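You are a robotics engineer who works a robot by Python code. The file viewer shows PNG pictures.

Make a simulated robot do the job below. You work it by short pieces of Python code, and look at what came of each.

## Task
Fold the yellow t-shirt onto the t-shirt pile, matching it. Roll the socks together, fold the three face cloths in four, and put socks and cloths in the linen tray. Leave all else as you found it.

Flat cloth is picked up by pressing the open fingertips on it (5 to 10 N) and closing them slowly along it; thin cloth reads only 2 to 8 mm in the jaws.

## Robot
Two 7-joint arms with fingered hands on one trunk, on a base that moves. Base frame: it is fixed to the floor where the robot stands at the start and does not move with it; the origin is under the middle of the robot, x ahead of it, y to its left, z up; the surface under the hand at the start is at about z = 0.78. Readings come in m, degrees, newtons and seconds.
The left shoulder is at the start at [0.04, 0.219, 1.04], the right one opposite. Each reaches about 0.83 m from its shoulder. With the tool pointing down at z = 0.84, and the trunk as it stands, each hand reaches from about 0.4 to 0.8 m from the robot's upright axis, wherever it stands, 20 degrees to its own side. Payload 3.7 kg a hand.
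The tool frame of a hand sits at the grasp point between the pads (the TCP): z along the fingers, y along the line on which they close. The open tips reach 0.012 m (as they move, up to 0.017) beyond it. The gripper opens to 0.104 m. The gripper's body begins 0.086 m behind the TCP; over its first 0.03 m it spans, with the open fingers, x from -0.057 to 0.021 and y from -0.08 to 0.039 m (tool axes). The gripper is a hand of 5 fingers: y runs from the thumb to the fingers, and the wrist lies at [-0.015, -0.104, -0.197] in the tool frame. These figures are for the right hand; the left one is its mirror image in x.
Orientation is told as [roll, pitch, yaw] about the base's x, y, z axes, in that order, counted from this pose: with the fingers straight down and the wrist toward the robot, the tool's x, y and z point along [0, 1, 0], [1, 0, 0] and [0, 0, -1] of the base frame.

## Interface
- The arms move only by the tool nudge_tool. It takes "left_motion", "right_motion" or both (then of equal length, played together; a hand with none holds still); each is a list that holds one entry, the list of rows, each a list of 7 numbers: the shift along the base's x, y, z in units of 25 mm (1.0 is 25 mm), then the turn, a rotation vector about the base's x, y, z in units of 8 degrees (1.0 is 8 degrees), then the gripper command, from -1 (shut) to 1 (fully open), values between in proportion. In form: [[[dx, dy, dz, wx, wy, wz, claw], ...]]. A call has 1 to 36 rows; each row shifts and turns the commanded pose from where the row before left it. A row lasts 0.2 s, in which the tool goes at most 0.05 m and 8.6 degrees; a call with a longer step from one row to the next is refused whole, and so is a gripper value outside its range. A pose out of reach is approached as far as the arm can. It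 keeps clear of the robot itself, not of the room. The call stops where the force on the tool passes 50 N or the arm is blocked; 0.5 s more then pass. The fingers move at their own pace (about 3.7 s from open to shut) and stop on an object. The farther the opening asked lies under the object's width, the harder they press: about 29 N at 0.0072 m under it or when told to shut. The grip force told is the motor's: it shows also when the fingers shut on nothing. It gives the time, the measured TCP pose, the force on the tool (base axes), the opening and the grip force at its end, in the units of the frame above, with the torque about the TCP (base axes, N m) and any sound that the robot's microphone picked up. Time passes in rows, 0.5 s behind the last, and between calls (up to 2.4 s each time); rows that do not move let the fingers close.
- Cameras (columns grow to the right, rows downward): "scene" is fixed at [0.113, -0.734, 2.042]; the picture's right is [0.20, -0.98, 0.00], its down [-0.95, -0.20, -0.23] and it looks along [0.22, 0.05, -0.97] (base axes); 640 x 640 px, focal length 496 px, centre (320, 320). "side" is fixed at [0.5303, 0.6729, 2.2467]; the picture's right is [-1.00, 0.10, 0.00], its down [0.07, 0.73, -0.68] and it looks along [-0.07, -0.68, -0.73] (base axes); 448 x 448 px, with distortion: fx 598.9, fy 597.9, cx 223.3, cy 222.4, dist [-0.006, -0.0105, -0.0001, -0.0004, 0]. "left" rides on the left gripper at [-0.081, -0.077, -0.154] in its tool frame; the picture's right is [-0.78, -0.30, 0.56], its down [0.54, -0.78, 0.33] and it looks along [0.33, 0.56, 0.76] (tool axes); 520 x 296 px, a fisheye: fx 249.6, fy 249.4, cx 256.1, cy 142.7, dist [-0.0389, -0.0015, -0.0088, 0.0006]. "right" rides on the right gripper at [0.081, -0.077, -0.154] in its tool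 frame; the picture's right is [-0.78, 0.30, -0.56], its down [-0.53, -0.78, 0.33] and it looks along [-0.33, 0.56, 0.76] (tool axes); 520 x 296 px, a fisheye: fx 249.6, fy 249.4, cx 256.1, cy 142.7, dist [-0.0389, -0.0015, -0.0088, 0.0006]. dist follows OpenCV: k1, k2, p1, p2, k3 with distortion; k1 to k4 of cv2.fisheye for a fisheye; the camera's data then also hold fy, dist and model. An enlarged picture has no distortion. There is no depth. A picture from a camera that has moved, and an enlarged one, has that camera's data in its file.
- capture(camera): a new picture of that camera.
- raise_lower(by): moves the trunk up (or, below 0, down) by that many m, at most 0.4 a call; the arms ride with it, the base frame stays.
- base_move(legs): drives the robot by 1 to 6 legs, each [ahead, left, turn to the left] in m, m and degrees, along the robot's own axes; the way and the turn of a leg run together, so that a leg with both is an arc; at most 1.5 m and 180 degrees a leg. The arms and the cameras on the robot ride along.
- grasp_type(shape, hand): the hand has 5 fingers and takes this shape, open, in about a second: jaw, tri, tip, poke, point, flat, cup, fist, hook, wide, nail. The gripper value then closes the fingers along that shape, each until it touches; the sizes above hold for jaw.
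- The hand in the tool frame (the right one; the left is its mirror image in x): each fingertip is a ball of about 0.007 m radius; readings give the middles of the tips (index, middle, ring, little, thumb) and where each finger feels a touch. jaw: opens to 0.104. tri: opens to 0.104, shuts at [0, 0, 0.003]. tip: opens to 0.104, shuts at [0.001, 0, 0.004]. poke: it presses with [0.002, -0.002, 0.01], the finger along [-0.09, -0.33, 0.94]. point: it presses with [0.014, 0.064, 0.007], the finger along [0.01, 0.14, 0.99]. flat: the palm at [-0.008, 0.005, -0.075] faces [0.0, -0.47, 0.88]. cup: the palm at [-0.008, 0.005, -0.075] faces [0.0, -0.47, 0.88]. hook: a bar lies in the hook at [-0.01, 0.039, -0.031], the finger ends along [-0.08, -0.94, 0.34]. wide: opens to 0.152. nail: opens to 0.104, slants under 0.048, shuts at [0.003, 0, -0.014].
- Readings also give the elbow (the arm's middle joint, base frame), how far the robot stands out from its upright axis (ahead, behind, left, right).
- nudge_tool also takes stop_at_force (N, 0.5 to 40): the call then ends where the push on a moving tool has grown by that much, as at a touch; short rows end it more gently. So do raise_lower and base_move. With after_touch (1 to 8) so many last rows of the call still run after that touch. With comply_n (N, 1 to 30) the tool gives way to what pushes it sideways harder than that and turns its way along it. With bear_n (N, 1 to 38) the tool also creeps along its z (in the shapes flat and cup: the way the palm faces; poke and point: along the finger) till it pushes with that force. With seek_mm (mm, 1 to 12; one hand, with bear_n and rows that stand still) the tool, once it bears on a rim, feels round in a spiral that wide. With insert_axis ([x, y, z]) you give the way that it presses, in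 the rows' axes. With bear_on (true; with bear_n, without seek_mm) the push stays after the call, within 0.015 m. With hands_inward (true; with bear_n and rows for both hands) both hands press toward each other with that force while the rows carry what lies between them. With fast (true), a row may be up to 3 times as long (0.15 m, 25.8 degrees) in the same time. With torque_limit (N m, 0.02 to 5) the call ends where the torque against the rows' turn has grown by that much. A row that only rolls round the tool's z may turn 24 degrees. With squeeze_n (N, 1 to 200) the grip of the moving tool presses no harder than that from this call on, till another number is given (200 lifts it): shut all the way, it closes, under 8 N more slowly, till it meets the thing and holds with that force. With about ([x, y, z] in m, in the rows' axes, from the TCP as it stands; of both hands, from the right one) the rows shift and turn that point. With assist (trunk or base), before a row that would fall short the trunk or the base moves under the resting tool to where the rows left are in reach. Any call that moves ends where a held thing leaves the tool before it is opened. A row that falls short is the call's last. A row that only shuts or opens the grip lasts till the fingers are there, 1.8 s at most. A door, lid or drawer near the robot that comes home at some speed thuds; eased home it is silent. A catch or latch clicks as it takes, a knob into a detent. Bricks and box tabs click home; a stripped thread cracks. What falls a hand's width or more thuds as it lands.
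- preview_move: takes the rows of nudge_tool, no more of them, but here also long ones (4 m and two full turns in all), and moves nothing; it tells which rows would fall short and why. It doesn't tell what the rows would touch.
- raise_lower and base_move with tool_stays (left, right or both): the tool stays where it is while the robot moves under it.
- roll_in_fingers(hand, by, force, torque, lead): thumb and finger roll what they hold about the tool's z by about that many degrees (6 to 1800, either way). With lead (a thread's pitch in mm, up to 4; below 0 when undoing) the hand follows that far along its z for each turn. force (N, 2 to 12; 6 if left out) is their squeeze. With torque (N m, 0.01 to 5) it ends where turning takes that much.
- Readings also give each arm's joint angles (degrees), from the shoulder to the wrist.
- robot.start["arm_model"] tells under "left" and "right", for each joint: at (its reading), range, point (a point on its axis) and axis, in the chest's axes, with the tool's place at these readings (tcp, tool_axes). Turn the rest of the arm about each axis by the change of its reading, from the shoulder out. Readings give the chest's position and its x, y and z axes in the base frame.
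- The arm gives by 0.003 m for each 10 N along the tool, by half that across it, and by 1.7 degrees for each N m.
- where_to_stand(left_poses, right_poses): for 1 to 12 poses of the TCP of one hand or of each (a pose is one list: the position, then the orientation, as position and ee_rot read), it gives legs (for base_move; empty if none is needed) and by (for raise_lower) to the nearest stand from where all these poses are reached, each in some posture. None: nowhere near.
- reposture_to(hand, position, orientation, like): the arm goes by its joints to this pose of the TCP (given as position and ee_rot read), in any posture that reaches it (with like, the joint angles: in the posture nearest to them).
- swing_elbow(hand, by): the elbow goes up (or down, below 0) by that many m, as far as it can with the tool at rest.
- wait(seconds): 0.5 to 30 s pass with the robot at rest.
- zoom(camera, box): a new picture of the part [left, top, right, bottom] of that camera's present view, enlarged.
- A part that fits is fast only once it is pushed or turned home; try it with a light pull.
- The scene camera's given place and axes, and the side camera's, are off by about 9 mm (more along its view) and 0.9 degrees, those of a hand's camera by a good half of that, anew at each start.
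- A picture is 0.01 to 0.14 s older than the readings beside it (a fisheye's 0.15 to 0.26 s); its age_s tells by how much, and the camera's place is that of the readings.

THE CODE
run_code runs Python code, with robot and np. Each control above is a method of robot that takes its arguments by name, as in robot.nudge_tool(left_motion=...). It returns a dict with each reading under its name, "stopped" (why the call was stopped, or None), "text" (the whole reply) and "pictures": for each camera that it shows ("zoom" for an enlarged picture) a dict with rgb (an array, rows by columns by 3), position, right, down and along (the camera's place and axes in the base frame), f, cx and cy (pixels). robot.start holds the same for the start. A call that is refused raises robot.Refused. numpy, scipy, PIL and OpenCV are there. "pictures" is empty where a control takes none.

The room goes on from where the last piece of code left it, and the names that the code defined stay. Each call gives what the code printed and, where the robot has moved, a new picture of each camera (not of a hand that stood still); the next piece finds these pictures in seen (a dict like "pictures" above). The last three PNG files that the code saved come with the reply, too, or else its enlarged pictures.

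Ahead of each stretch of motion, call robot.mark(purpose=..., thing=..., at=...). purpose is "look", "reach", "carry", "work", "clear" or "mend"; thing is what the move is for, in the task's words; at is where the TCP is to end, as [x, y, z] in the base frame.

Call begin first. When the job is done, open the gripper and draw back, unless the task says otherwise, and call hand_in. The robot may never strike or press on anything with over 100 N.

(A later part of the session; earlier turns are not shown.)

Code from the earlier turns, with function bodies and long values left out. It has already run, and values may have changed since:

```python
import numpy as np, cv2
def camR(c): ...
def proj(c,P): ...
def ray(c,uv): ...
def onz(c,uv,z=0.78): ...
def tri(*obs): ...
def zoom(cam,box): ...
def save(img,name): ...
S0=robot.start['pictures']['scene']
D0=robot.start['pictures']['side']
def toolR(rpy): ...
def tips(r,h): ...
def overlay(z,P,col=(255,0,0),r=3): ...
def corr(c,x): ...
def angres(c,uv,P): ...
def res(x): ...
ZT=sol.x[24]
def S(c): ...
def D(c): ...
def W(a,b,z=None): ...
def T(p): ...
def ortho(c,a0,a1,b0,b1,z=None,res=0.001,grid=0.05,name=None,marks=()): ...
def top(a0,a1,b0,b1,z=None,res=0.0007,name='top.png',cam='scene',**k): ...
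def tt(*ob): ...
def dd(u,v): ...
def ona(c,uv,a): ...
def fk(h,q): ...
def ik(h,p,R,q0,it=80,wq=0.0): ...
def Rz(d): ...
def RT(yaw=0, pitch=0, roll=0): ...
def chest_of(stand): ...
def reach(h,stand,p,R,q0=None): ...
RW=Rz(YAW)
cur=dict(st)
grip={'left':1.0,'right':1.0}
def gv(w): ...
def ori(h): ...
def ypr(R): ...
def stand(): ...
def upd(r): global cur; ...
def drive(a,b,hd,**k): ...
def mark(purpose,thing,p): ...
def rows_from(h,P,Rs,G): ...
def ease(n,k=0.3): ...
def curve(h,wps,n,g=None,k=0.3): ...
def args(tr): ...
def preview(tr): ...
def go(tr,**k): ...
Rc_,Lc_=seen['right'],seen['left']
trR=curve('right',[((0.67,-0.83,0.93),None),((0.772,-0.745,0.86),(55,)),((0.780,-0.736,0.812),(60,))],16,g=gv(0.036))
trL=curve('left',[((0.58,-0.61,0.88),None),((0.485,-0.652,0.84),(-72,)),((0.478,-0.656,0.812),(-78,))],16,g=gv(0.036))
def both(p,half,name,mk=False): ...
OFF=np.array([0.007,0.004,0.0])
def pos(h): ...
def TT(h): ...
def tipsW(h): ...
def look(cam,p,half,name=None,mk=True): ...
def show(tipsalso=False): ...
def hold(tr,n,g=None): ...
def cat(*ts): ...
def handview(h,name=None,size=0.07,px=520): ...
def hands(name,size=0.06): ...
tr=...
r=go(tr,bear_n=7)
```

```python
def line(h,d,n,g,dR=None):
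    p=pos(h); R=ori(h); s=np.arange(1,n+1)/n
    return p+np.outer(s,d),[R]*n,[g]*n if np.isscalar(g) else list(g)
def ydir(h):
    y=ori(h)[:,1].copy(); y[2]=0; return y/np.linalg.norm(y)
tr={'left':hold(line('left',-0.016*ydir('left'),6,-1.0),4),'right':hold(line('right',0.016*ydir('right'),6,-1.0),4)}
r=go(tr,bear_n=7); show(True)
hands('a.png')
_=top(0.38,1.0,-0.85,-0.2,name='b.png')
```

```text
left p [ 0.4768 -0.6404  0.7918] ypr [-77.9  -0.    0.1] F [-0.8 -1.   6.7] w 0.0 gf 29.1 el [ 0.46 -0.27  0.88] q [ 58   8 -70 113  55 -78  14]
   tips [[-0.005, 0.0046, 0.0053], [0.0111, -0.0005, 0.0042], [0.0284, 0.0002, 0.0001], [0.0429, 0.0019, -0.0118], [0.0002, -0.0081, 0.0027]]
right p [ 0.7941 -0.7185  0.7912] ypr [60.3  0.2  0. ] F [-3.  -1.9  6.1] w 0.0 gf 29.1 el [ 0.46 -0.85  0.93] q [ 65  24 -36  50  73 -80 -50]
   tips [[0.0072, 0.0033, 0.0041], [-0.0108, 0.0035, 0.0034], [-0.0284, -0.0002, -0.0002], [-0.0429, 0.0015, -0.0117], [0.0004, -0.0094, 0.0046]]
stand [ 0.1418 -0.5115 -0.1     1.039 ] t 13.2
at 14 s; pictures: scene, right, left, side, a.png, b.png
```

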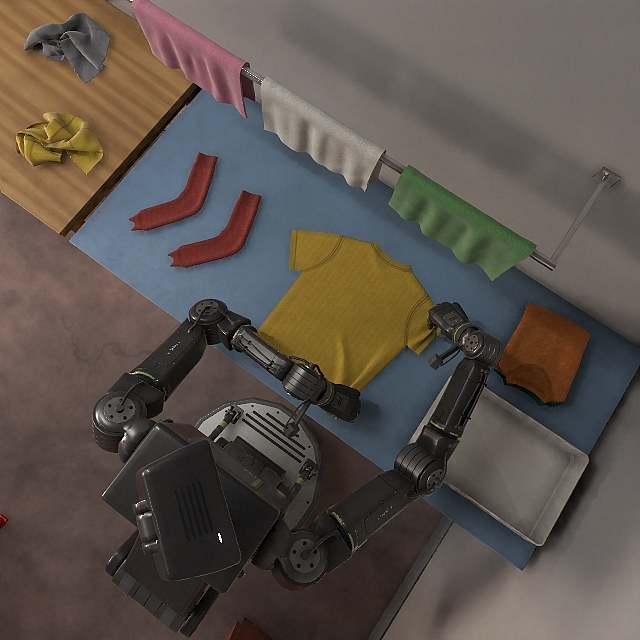

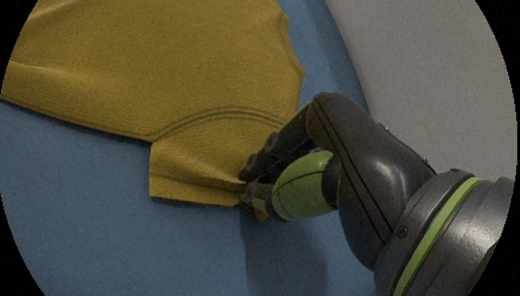

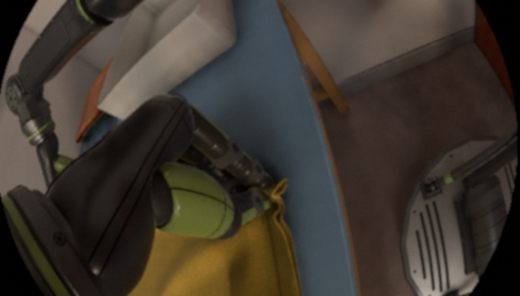

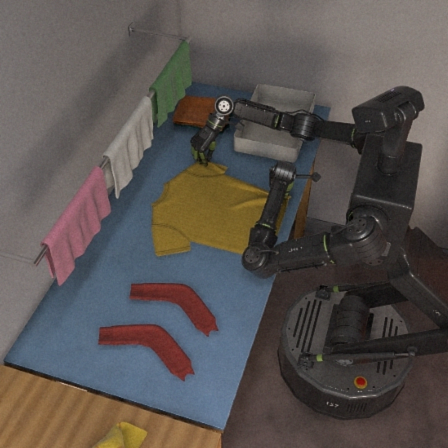

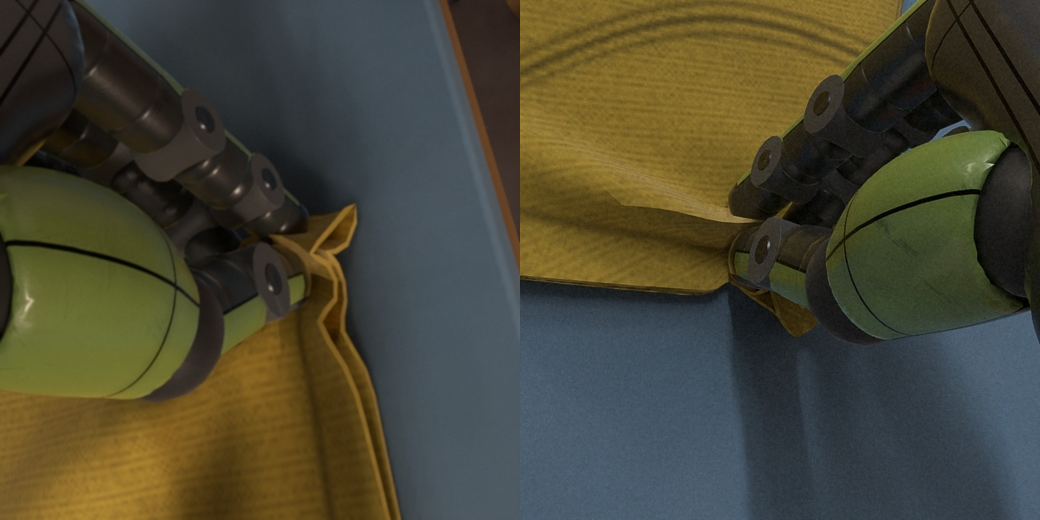

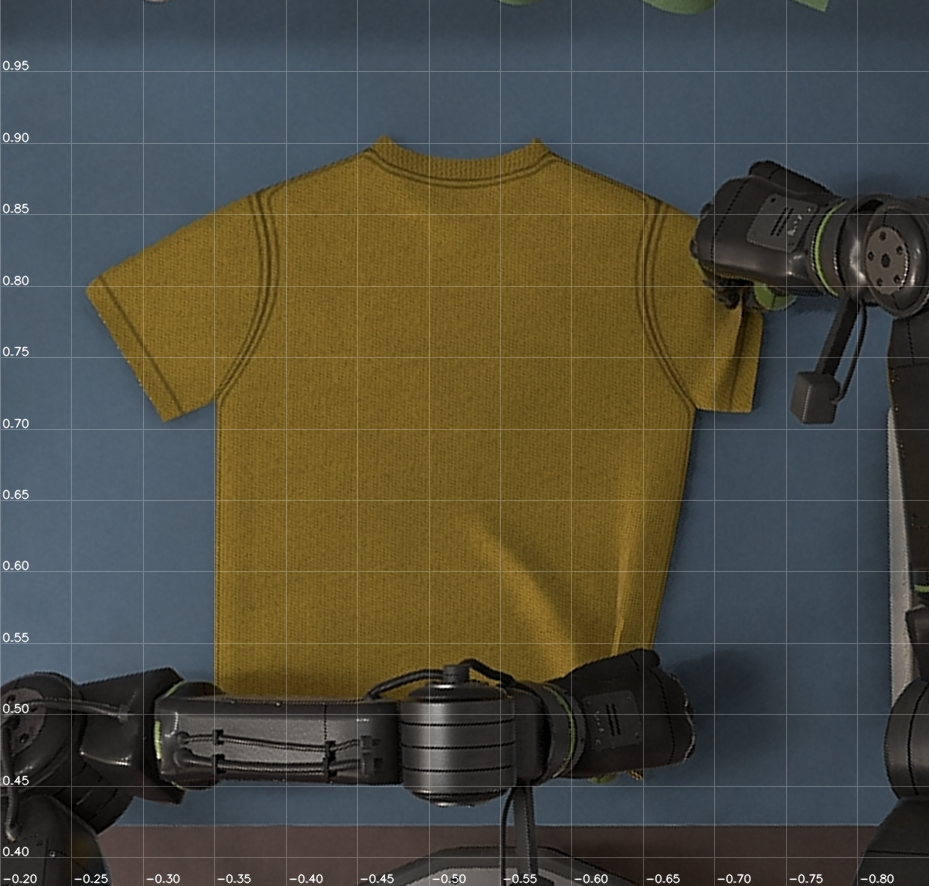

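```python
def arc(h,end,H,n,e1=None,t0=0,t1=180,start=None,g=None,k=0.3,e0=None):
    """half ellipse from start to end with rise H; part from angle t0 to t1"""
    p0=pos(h) if start is None else np.array(start,float); p1=np.array(end,float)
    th=np.radians(t0+(t1-t0)*ease(n,k)); s=(1-np.cos(th))/2
    P=p0+np.outer(s,p1-p0); P[:,2]+=H*np.sin(th)
    E0=ypr(ori(h)) if e0 is None else np.array(e0,float); E1=E0 if e1 is None else np.array(list(e1)+[0]*(3-len(e1)),float)
    u=ease(n,k)
    return P,[RT(*(E0+(E1-E0)*x)) for x in u],[grip[h] if g is None else g]*n
pR0,pL0=pos('right'),pos('left')
eR,eL=(0.792,-0.508,0.803),(0.477,-0.555,0.801)
preview({'right':arc('right',eR,0.098,20,(65,)),'left':arc('left',eL,0.04,20)})
mark('work','yellow t-shirt',eR)
r=go({'right':arc('right',eR,0.098,10,(63,),0,95),'left':arc('left',eL,0.04,10,None,0,95)}); show()
hands('a.png',0.09)
_=both((0.66,-0.58,0.82),0.3,'b.png')
```

```text
every row is in reach
left fingertips at the last pose, as now bent (base frame): [[0.202, -0.702, 0.793], [0.221, -0.703, 0.794], [0.237, -0.705, 0.798], [0.25, -0.71, 0.81], [0.211, -0.693, 0.795]]
right fingertips at the last pose, as now bent (base frame): [[0.513, -0.774, 0.796], [0.526, -0.786, 0.797], [0.534, -0.802, 0.8], [0.546, -0.812, 0.812], [0.508, -0.787, 0.796]]
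left p [ 0.4769 -0.5932  0.8338] ypr [-77.8  -0.1  -0.1] F [-0.7 -1.1  0.8] w 0.0 gf 29.1 el [ 0.46 -0.23  0.9 ] q [ 61  14 -64 120  62 -83  15]
right p [ 0.7916 -0.6045  0.8912] ypr [62.7 -0.3 -0.1] F [-2.4 -0.7 -1.3] w 0.0 gf 29.1 el [ 0.49 -0.8   0.98] q [ 76  14 -39  53  69 -86 -36]
stand [ 0.1418 -0.5115 -0.1     1.0393] t 18.1
at 18 s; pictures: scene, right, left, side, a.png, b.png
```

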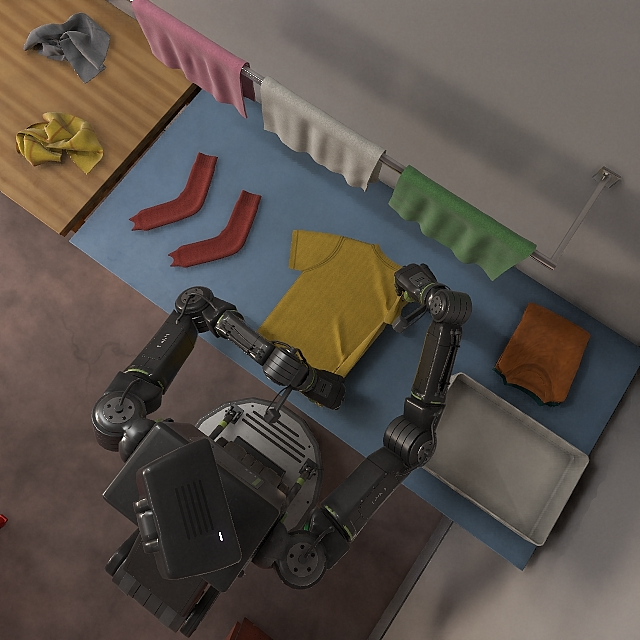

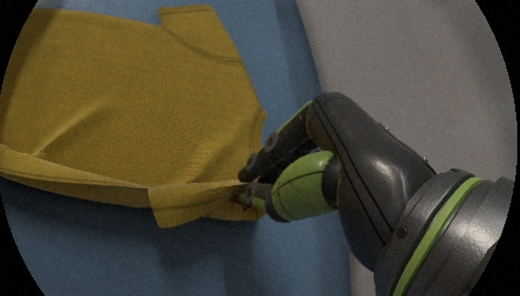

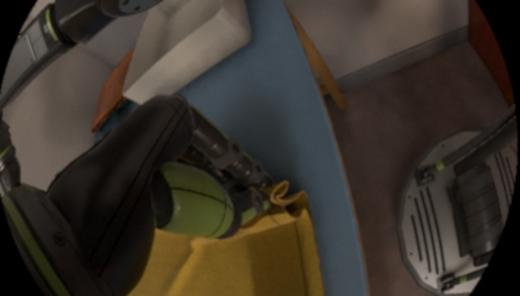

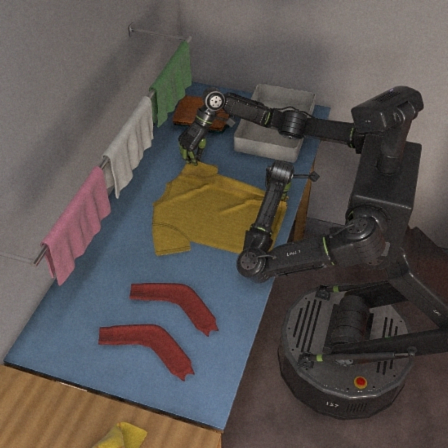

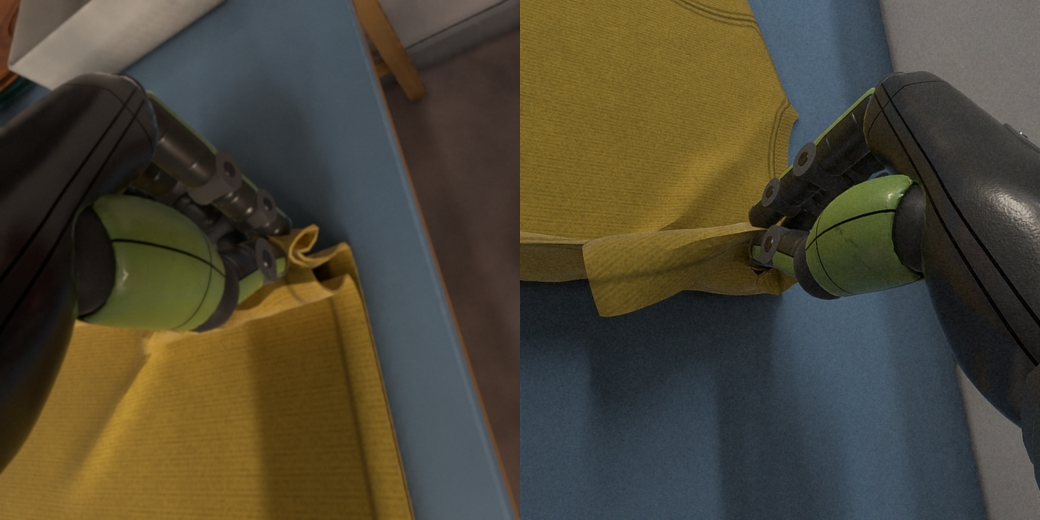

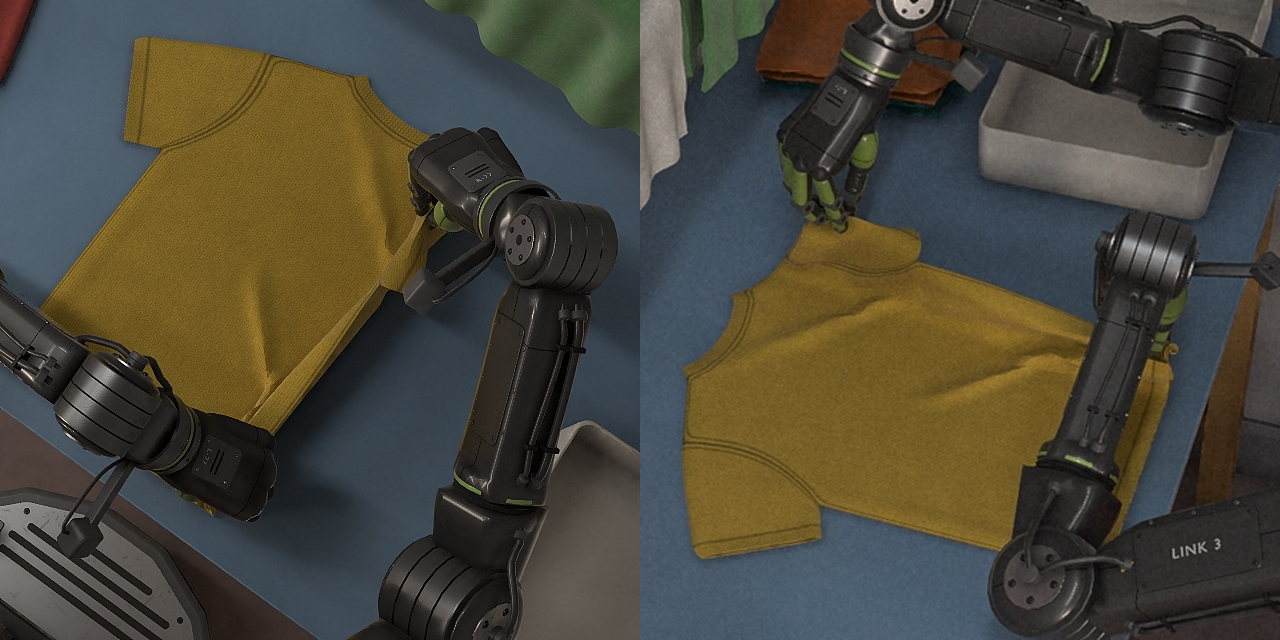

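```python
r=go({'right':arc('right',eR,0.098,11,(65,),95,180,start=pR0),'left':arc('left',(0.474,-0.55,0.803),0.042,11,None,95,180,start=pL0)}); show()
hands('a.png',0.09)
_=both((0.66,-0.55,0.8),0.27,'b.png')
_=top(0.38,1.0,-0.85,-0.2,name='c.png')
```

```text
left p [ 0.4738 -0.5505  0.8032] ypr [-77.8  -0.   -0.2] F [-1.1 -1.   1.2] w 0.0 gf 28.6 el [ 0.44 -0.18  0.88] q [ 56  23 -64 126  62 -80  11]
right p [ 0.7922 -0.507   0.8038] ypr [64.8  0.1 -0.1] F [-2.4 -0.5 -1. ] w 0.0 gf 28.6 el [ 0.49 -0.73  0.94] q [ 70   3 -42  46  64 -74 -38]
stand [ 0.1418 -0.5115 -0.1     1.0389] t 21.3
at 21 s; pictures: scene, right, left, side, a.png, b.png, c.png
```

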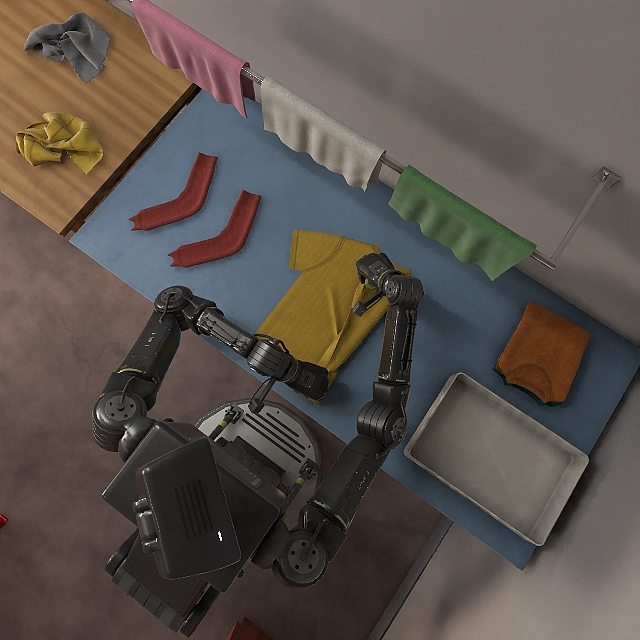

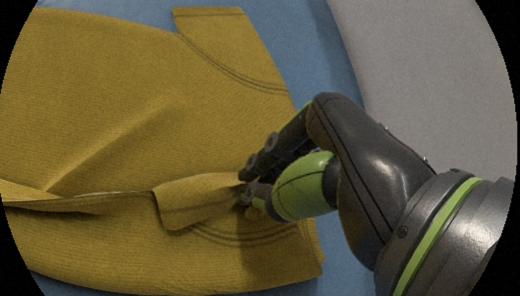

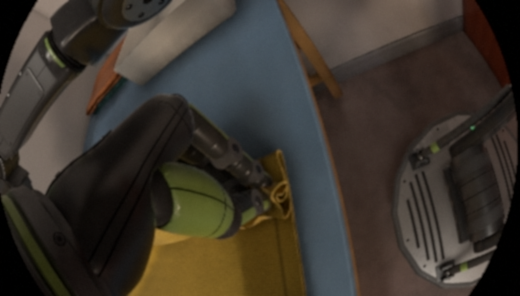

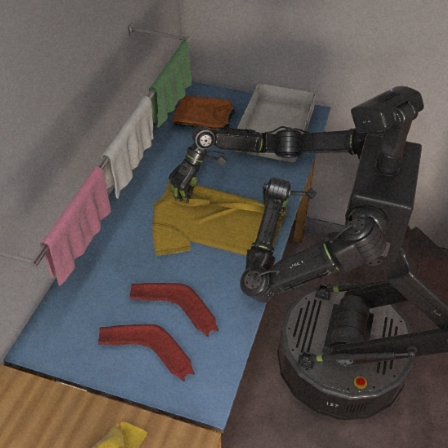

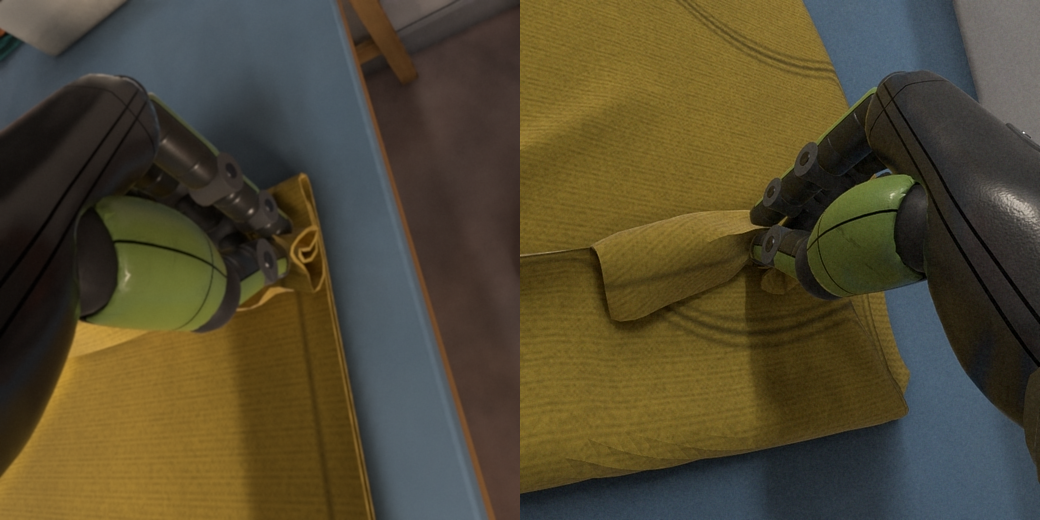

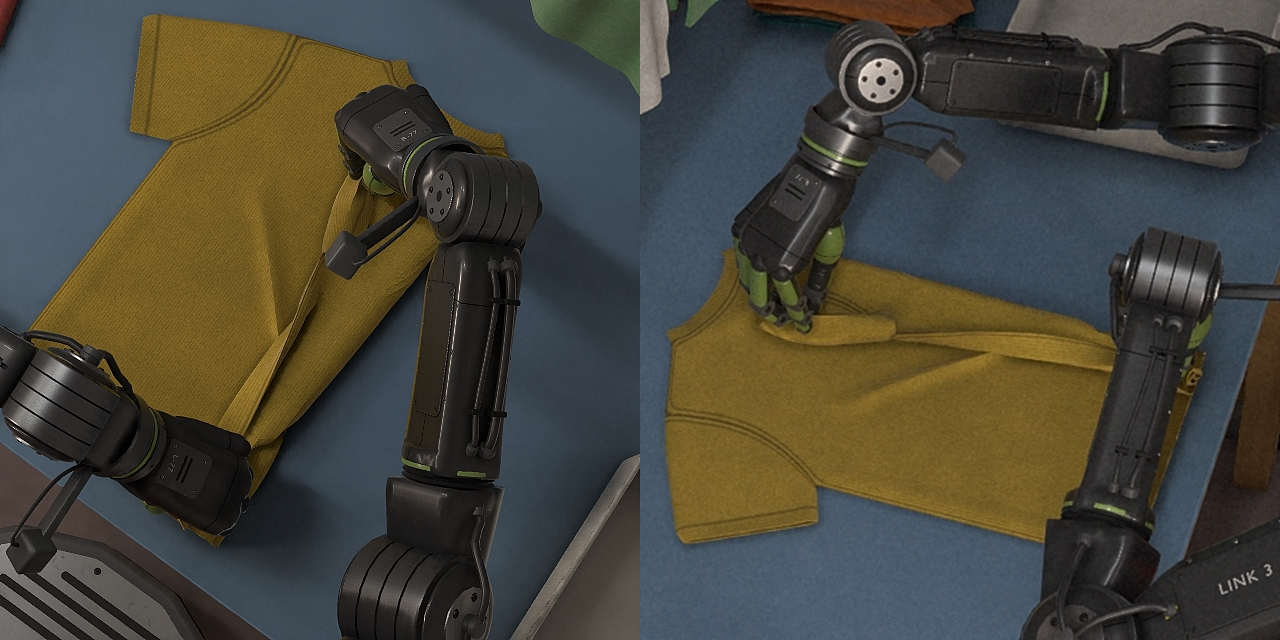

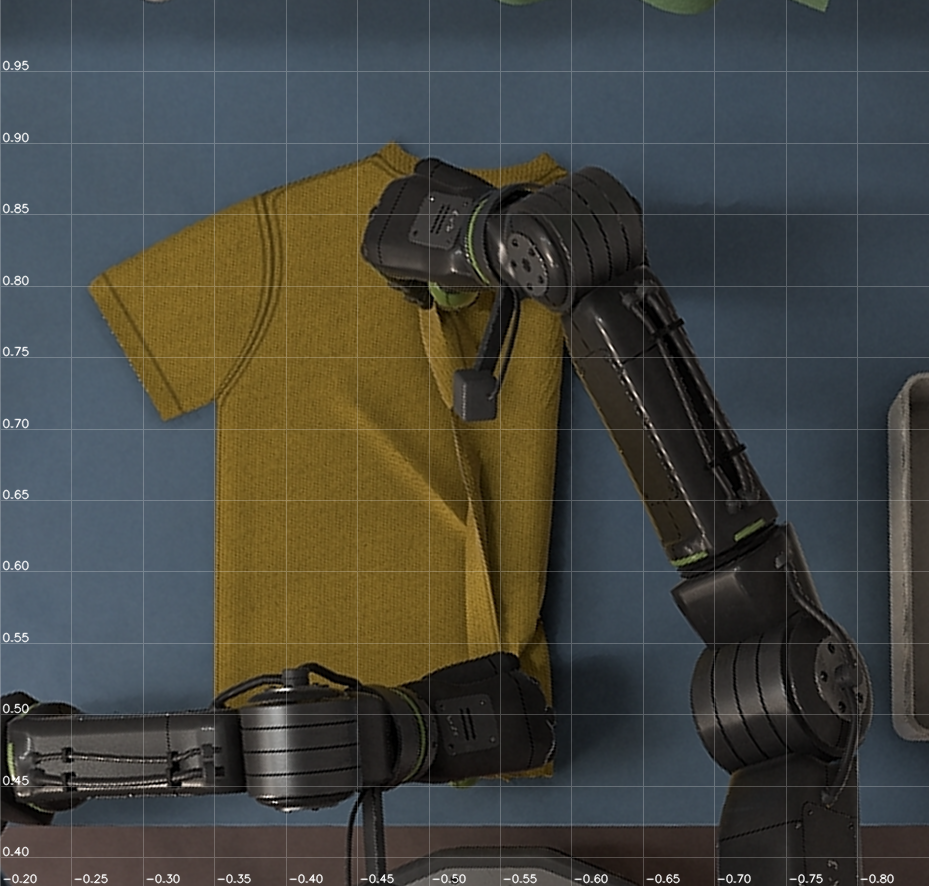

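```python
def seq(h,steps):
    """steps: (n rows, target pos, (yaw,pitch,roll) or None, grip); straight pieces, lightly smoothed"""
    p=pos(h); e=ypr(ori(h)); P=[];E=[];G=[]
    for n,q,e1,g in steps:
        q=np.array(q,float); e1=e if e1 is None else np.array(list(e1)+[0]*(3-len(e1)),float)
        for i in range(1,n+1): P.append(p+(q-p)*i/n); E.append(e+(e1-e)*i/n); G.append(g)
        p,e=q,e1
    P=np.array(P);E=np.array(E)
    def sm(X,x0):
        Y=np.vstack([x0,X,X[-1]]); Z=0.2*Y[:-2]+0.6*Y[1:-1]+0.2*Y[2:]; Z[-1]=X[-1]; return Z
    return sm(P,pos(h)),[RT(*x) for x in sm(E,ypr(ori(h)))],G
g=gv(0.034)
tr={'right':seq('right',[(6,(0.792,-0.497,0.803),None,g),(5,(0.790,-0.455,0.806),None,g),(5,(0.75,-0.44,0.87),(62,),g)]),
    'left':seq('left',[(6,(0.474,-0.540,0.803),None,g),(5,(0.475,-0.50,0.806),None,g),(5,(0.52,-0.40,0.87),(-65,),g)])}
preview(tr)
mark('clear','yellow t-shirt',(0.75,-0.44,0.87))
r=go(tr); show()
_=both((0.66,-0.52,0.8),0.27,'b.png')
_=top(0.38,1.0,-0.85,-0.2,name='c.png')
```

```text
every row is in reach
left fingertips at the last pose, as now bent (base frame): [[0.304, -0.578, 0.865], [0.322, -0.575, 0.866], [0.338, -0.573, 0.87], [0.352, -0.575, 0.882], [0.31, -0.567, 0.867]]
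right fingertips at the last pose, as now bent (base frame): [[0.503, -0.696, 0.866], [0.514, -0.71, 0.867], [0.523, -0.725, 0.87], [0.534, -0.735, 0.882], [0.497, -0.709, 0.866]]
left p [ 0.5203 -0.3995  0.8698] ypr [-65.2   0.1   0.2] F [-1.  -1.   0.8] w 0.0343 gf 0.0 el [ 0.38 -0.06  0.94] q [ 58  49 -46 130  82 -80   6]
right p [ 0.75   -0.4402  0.8697] ypr [62.4 -0.   0.1] F [-2.4 -0.  -1. ] w 0.0341 gf 0.0 el [ 0.5  -0.73  0.98] q [ 76   3 -54  58  68 -75 -17]
stand [ 0.1418 -0.5115 -0.1     1.0386] t 25.1
at 25 s; pictures: scene, right, left, side, b.png, c.png
```

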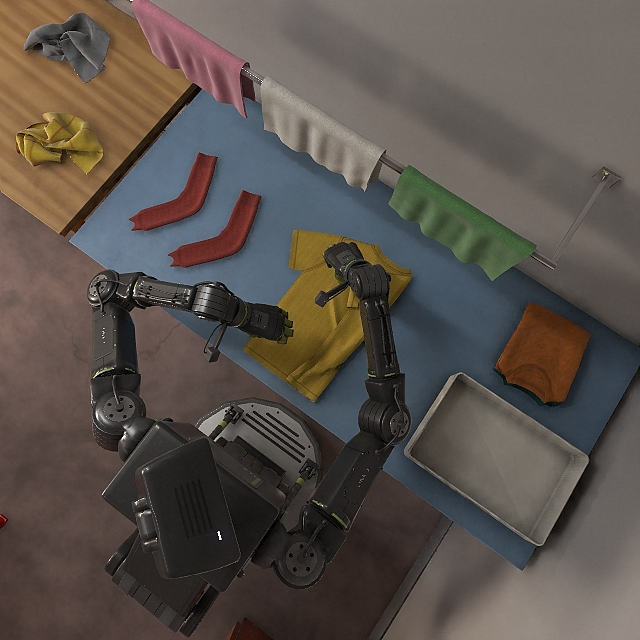

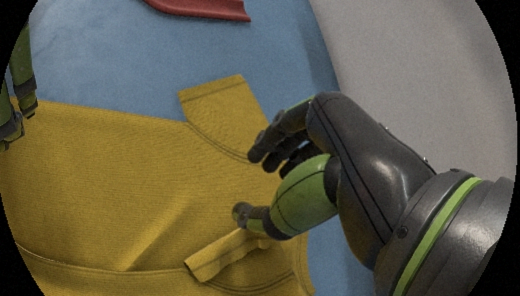

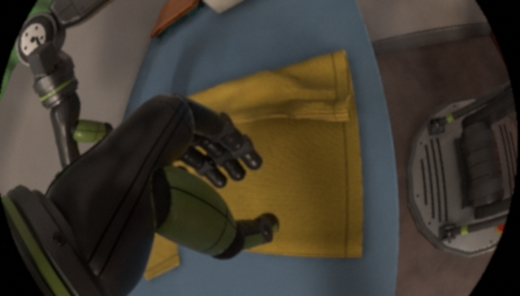

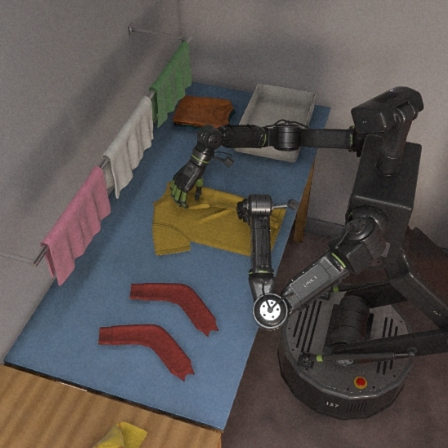

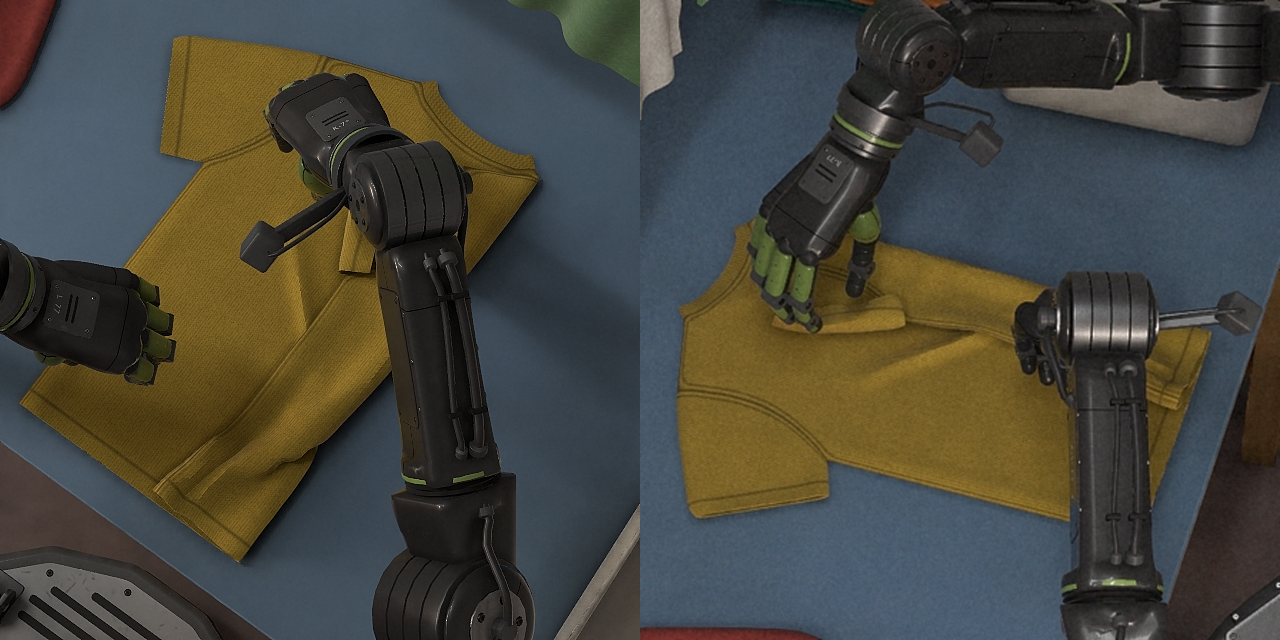

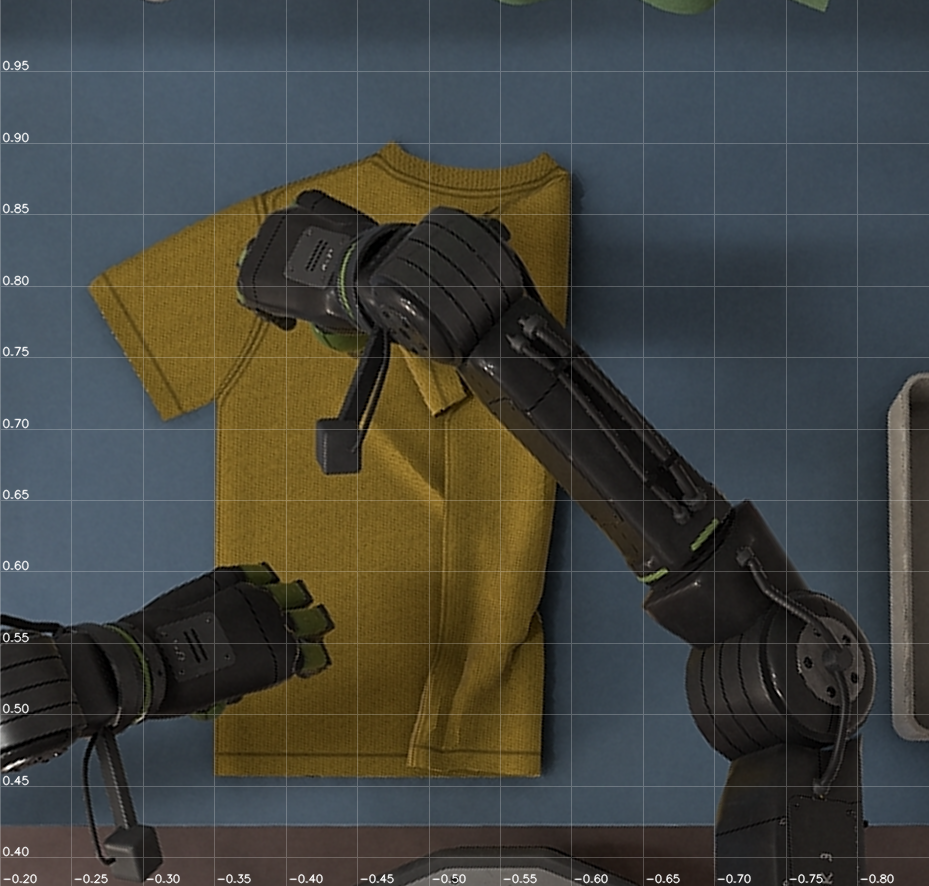

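```python
trL=curve('left',[((0.62,-0.29,0.875),None),((0.765,-0.295,0.84),(-60,)),((0.786,-0.305,0.80),(-60,))],14,g=gv(0.036))
trR=curve('right',[((0.62,-0.475,0.875),None),((0.49,-0.39,0.84),(76,)),((0.477,-0.373,0.80),(78,))],14,g=gv(0.028))
preview({'left':trL,'right':trR})
mark('reach','yellow t-shirt',(0.786,-0.305,0.791))
r=go({'left':trL,'right':trR}); show()
def still(h,n,g=None): return line(h,np.zeros(3),n,grip[h] if g is None else g)
if not r['stopped']:
    r=go({'left':still('left',5),'right':still('right',5)},bear_n=7); show(True)
hands('a.png')
_=top(0.38,1.0,-0.85,-0.2,name='c.png',marks=list(TT('left'))+list(TT('right')))
```

```text
every row is in reach
left fingertips at the last pose, as now bent (base frame): [[0.589, -0.617, 0.796], [0.606, -0.615, 0.796], [0.623, -0.614, 0.8], [0.638, -0.613, 0.812], [0.589, -0.568, 0.797]]
right fingertips at the last pose, as now bent (base frame): [[0.29, -0.51, 0.796], [0.304, -0.52, 0.796], [0.317, -0.529, 0.799], [0.331, -0.537, 0.812], [0.267, -0.553, 0.797]]
left p [ 0.7856 -0.3042  0.7995] ypr [-60.   -0.1  -0. ] F [-0.9 -0.8  1. ] w 0.0356 gf 0.1 el [ 0.46 -0.15  0.94] q [ 68  29 -47  56  81 -76 -45]
right p [ 0.4771 -0.373   0.8008] ypr [77.5 -0.1  0.2] F [-2.6 -0.5 -1.1] w 0.026 gf 0.0 el [ 0.46 -0.75  0.88] q [ 58   7 -68 113  55 -80  15]
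stand [ 0.1418 -0.5115 -0.1     1.0389] t 29.0
left p [ 0.7853 -0.3047  0.7912] ypr [-60.   -0.    0.1] F [-1.2 -0.7  4.5] w 0.0361 gf 0.1 el [ 0.46 -0.15  0.94] q [ 67  29 -47  55  81 -75 -46]
   tips [[-0.0069, 0.0259, 0.0034], [0.0109, 0.0256, 0.0037], [0.0282, 0.0261, -0.0001], [0.0429, 0.0271, -0.0122], [0.0, -0.0255, 0.003]]
right p [ 0.4772 -0.3733  0.7916] ypr [77.5 -0.2  0.1] F [-2.1 -1.5  7. ] w 0.0277 gf 0.1 el [ 0.46 -0.75  0.87] q [ 57   7 -69 112  54 -79  14]
   tips [[0.006, 0.0215, 0.0036], [-0.0106, 0.0204, 0.0044], [-0.0268, 0.0211, -0.0002], [-0.0424, 0.0232, -0.0122], [-0.001, -0.022, 0.0027]]
stand [ 0.1417 -0.5116 -0.1     1.0389] t 30.5
at 31 s; pictures: scene, right, left, side, a.png, c.png
```

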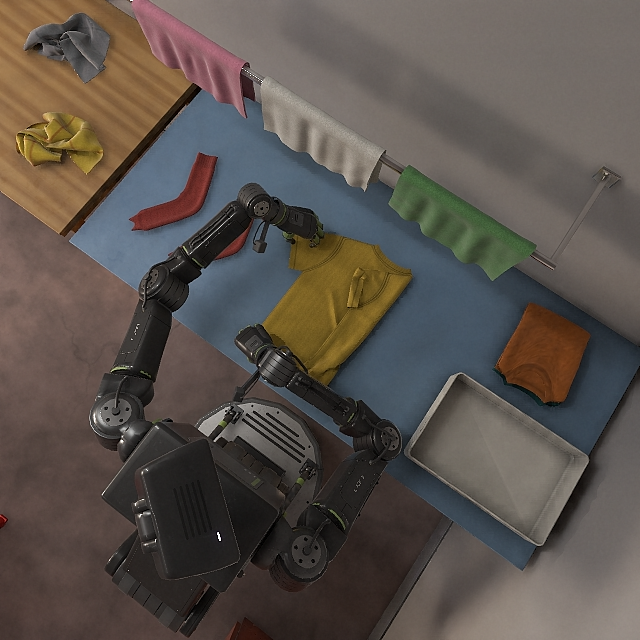

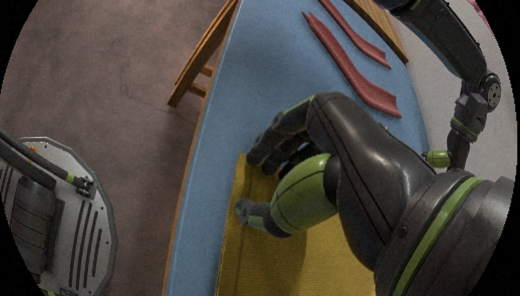

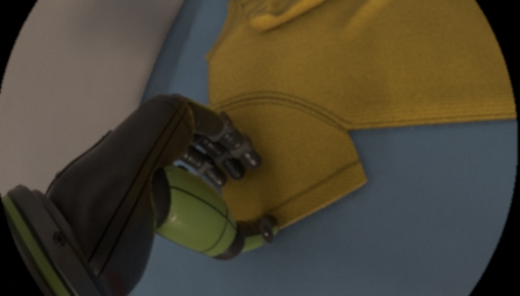

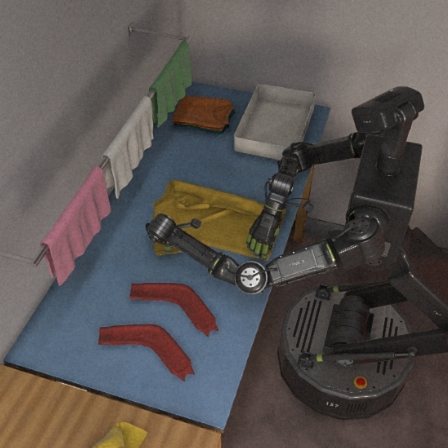

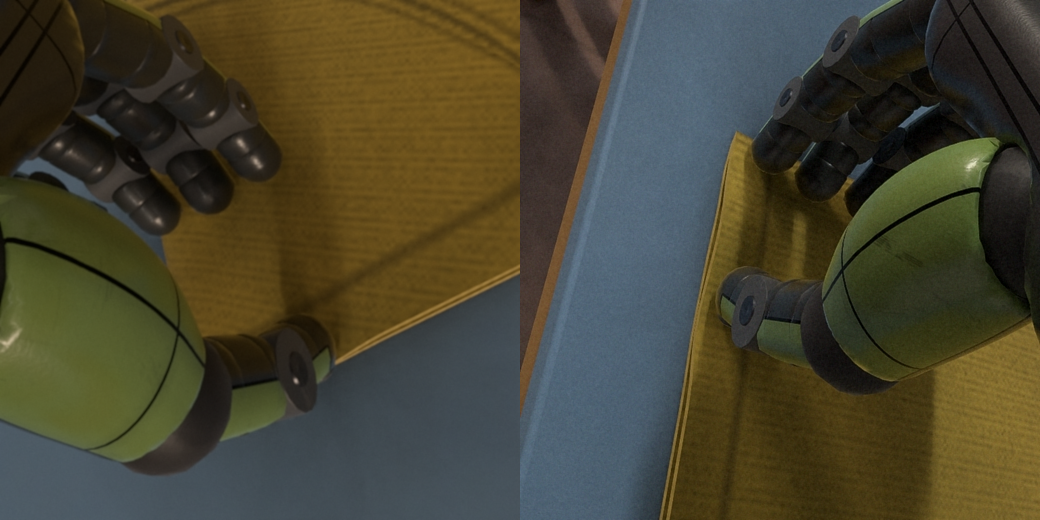

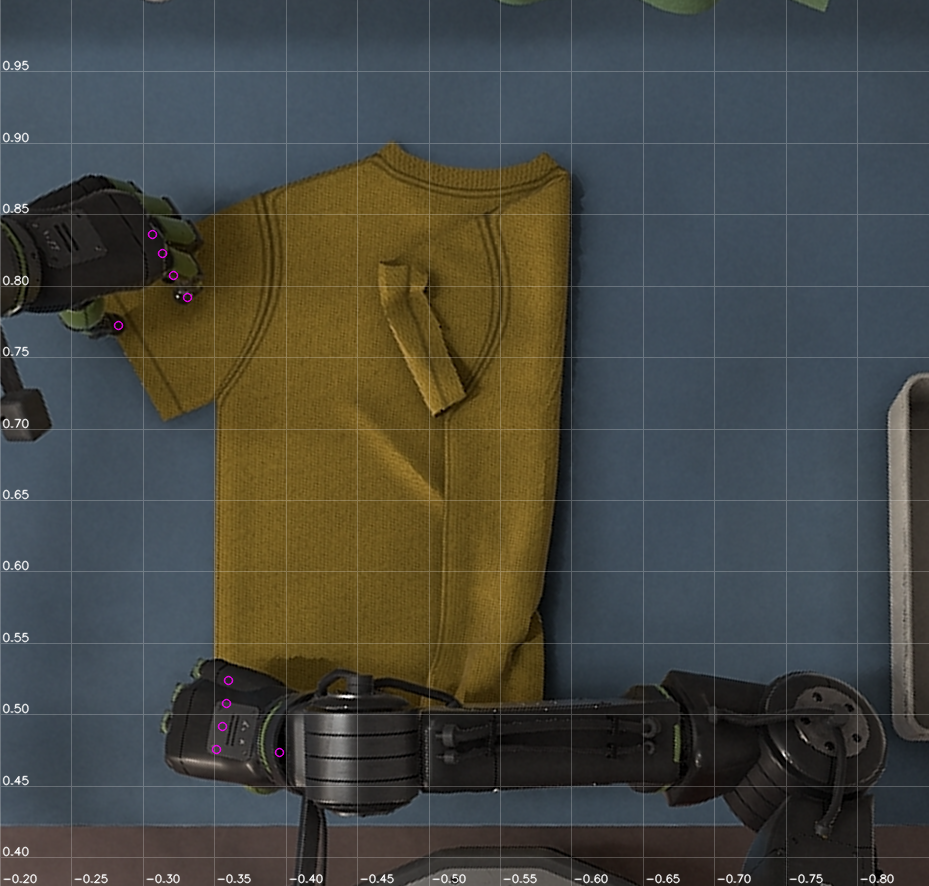

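```python
def pinch(h,shift,n=6,pre=2,post=3):
    p=pos(h); R=ori(h); d=shift*ydir(h)
    s=np.r_[np.zeros(pre),np.arange(1,n+1)/n,np.ones(post)]
    return p+np.outer(s,d),[R]*len(s),[grip[h]]*pre+[-1.0]*(n+post)
mark('work','yellow t-shirt',(0.793,-0.507,0.805))
r=go({'left':pinch('left',0.017),'right':pinch('right',-0.012,5,2,4)},bear_n=7); show(True)
hands('a.png')
pR0,pL0=pos('right'),pos('left')
eL,eR=(0.793,-0.507,0.806),(0.475,-0.425,0.802)
r=go({'left':arc('left',eL,0.085,10,(-63,),0,95),'right':arc('right',eR,0.028,10,None,0,95)}); show()
hands('b.png',0.09)
_=both((0.66,-0.45,0.82),0.27,'c.png')
```

```text
left p [ 0.7946 -0.3203  0.7912] ypr [-60.   -0.    0.1] F [-1.7 -0.3  5.7] w 0.0 gf 29.0 el [ 0.46 -0.17  0.94] q [ 68  26 -48  52  80 -75 -46]
   tips [[-0.0088, 0.0027, 0.0033], [0.011, 0.0025, 0.0039], [0.0289, 0.0002, 0.0006], [0.0419, 0.0019, -0.0118], [0.0014, -0.0093, 0.003]]
right p [ 0.4748 -0.3844  0.7917] ypr [78.   0.2 -0.1] F [-1.8 -1.1  6.7] w 0.0 gf 29.2 el [ 0.45 -0.76  0.87] q [ 57  10 -69 115  55 -79  14]
   tips [[0.0067, 0.0021, 0.0036], [-0.0095, 0.0017, 0.0042], [-0.0276, -0.0013, 0.001], [-0.0432, 0.0008, -0.0122], [-0.0013, -0.0093, 0.0031]]
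stand [ 0.1417 -0.5116 -0.1     1.0389] t 33.2
left p [ 0.7934 -0.4199  0.8801] ypr [-62.7  -0.1  -0.2] F [-1.2 -0.6  0.6] w 0.0 gf 29.2 el [ 0.49 -0.22  0.99] q [ 78  16 -48  52  77 -80 -35]
right p [ 0.4742 -0.4065  0.8214] ypr [78.1  0.1  0.1] F [-2.2 -0.5 -1.3] w 0.0 gf 29.4 el [ 0.46 -0.78  0.89] q [ 59  12 -65 119  59 -83  15]
stand [ 0.1418 -0.5115 -0.1     1.039 ] t 36.4
at 37 s; pictures: scene, right, left, side, a.png, b.png, c.png
```

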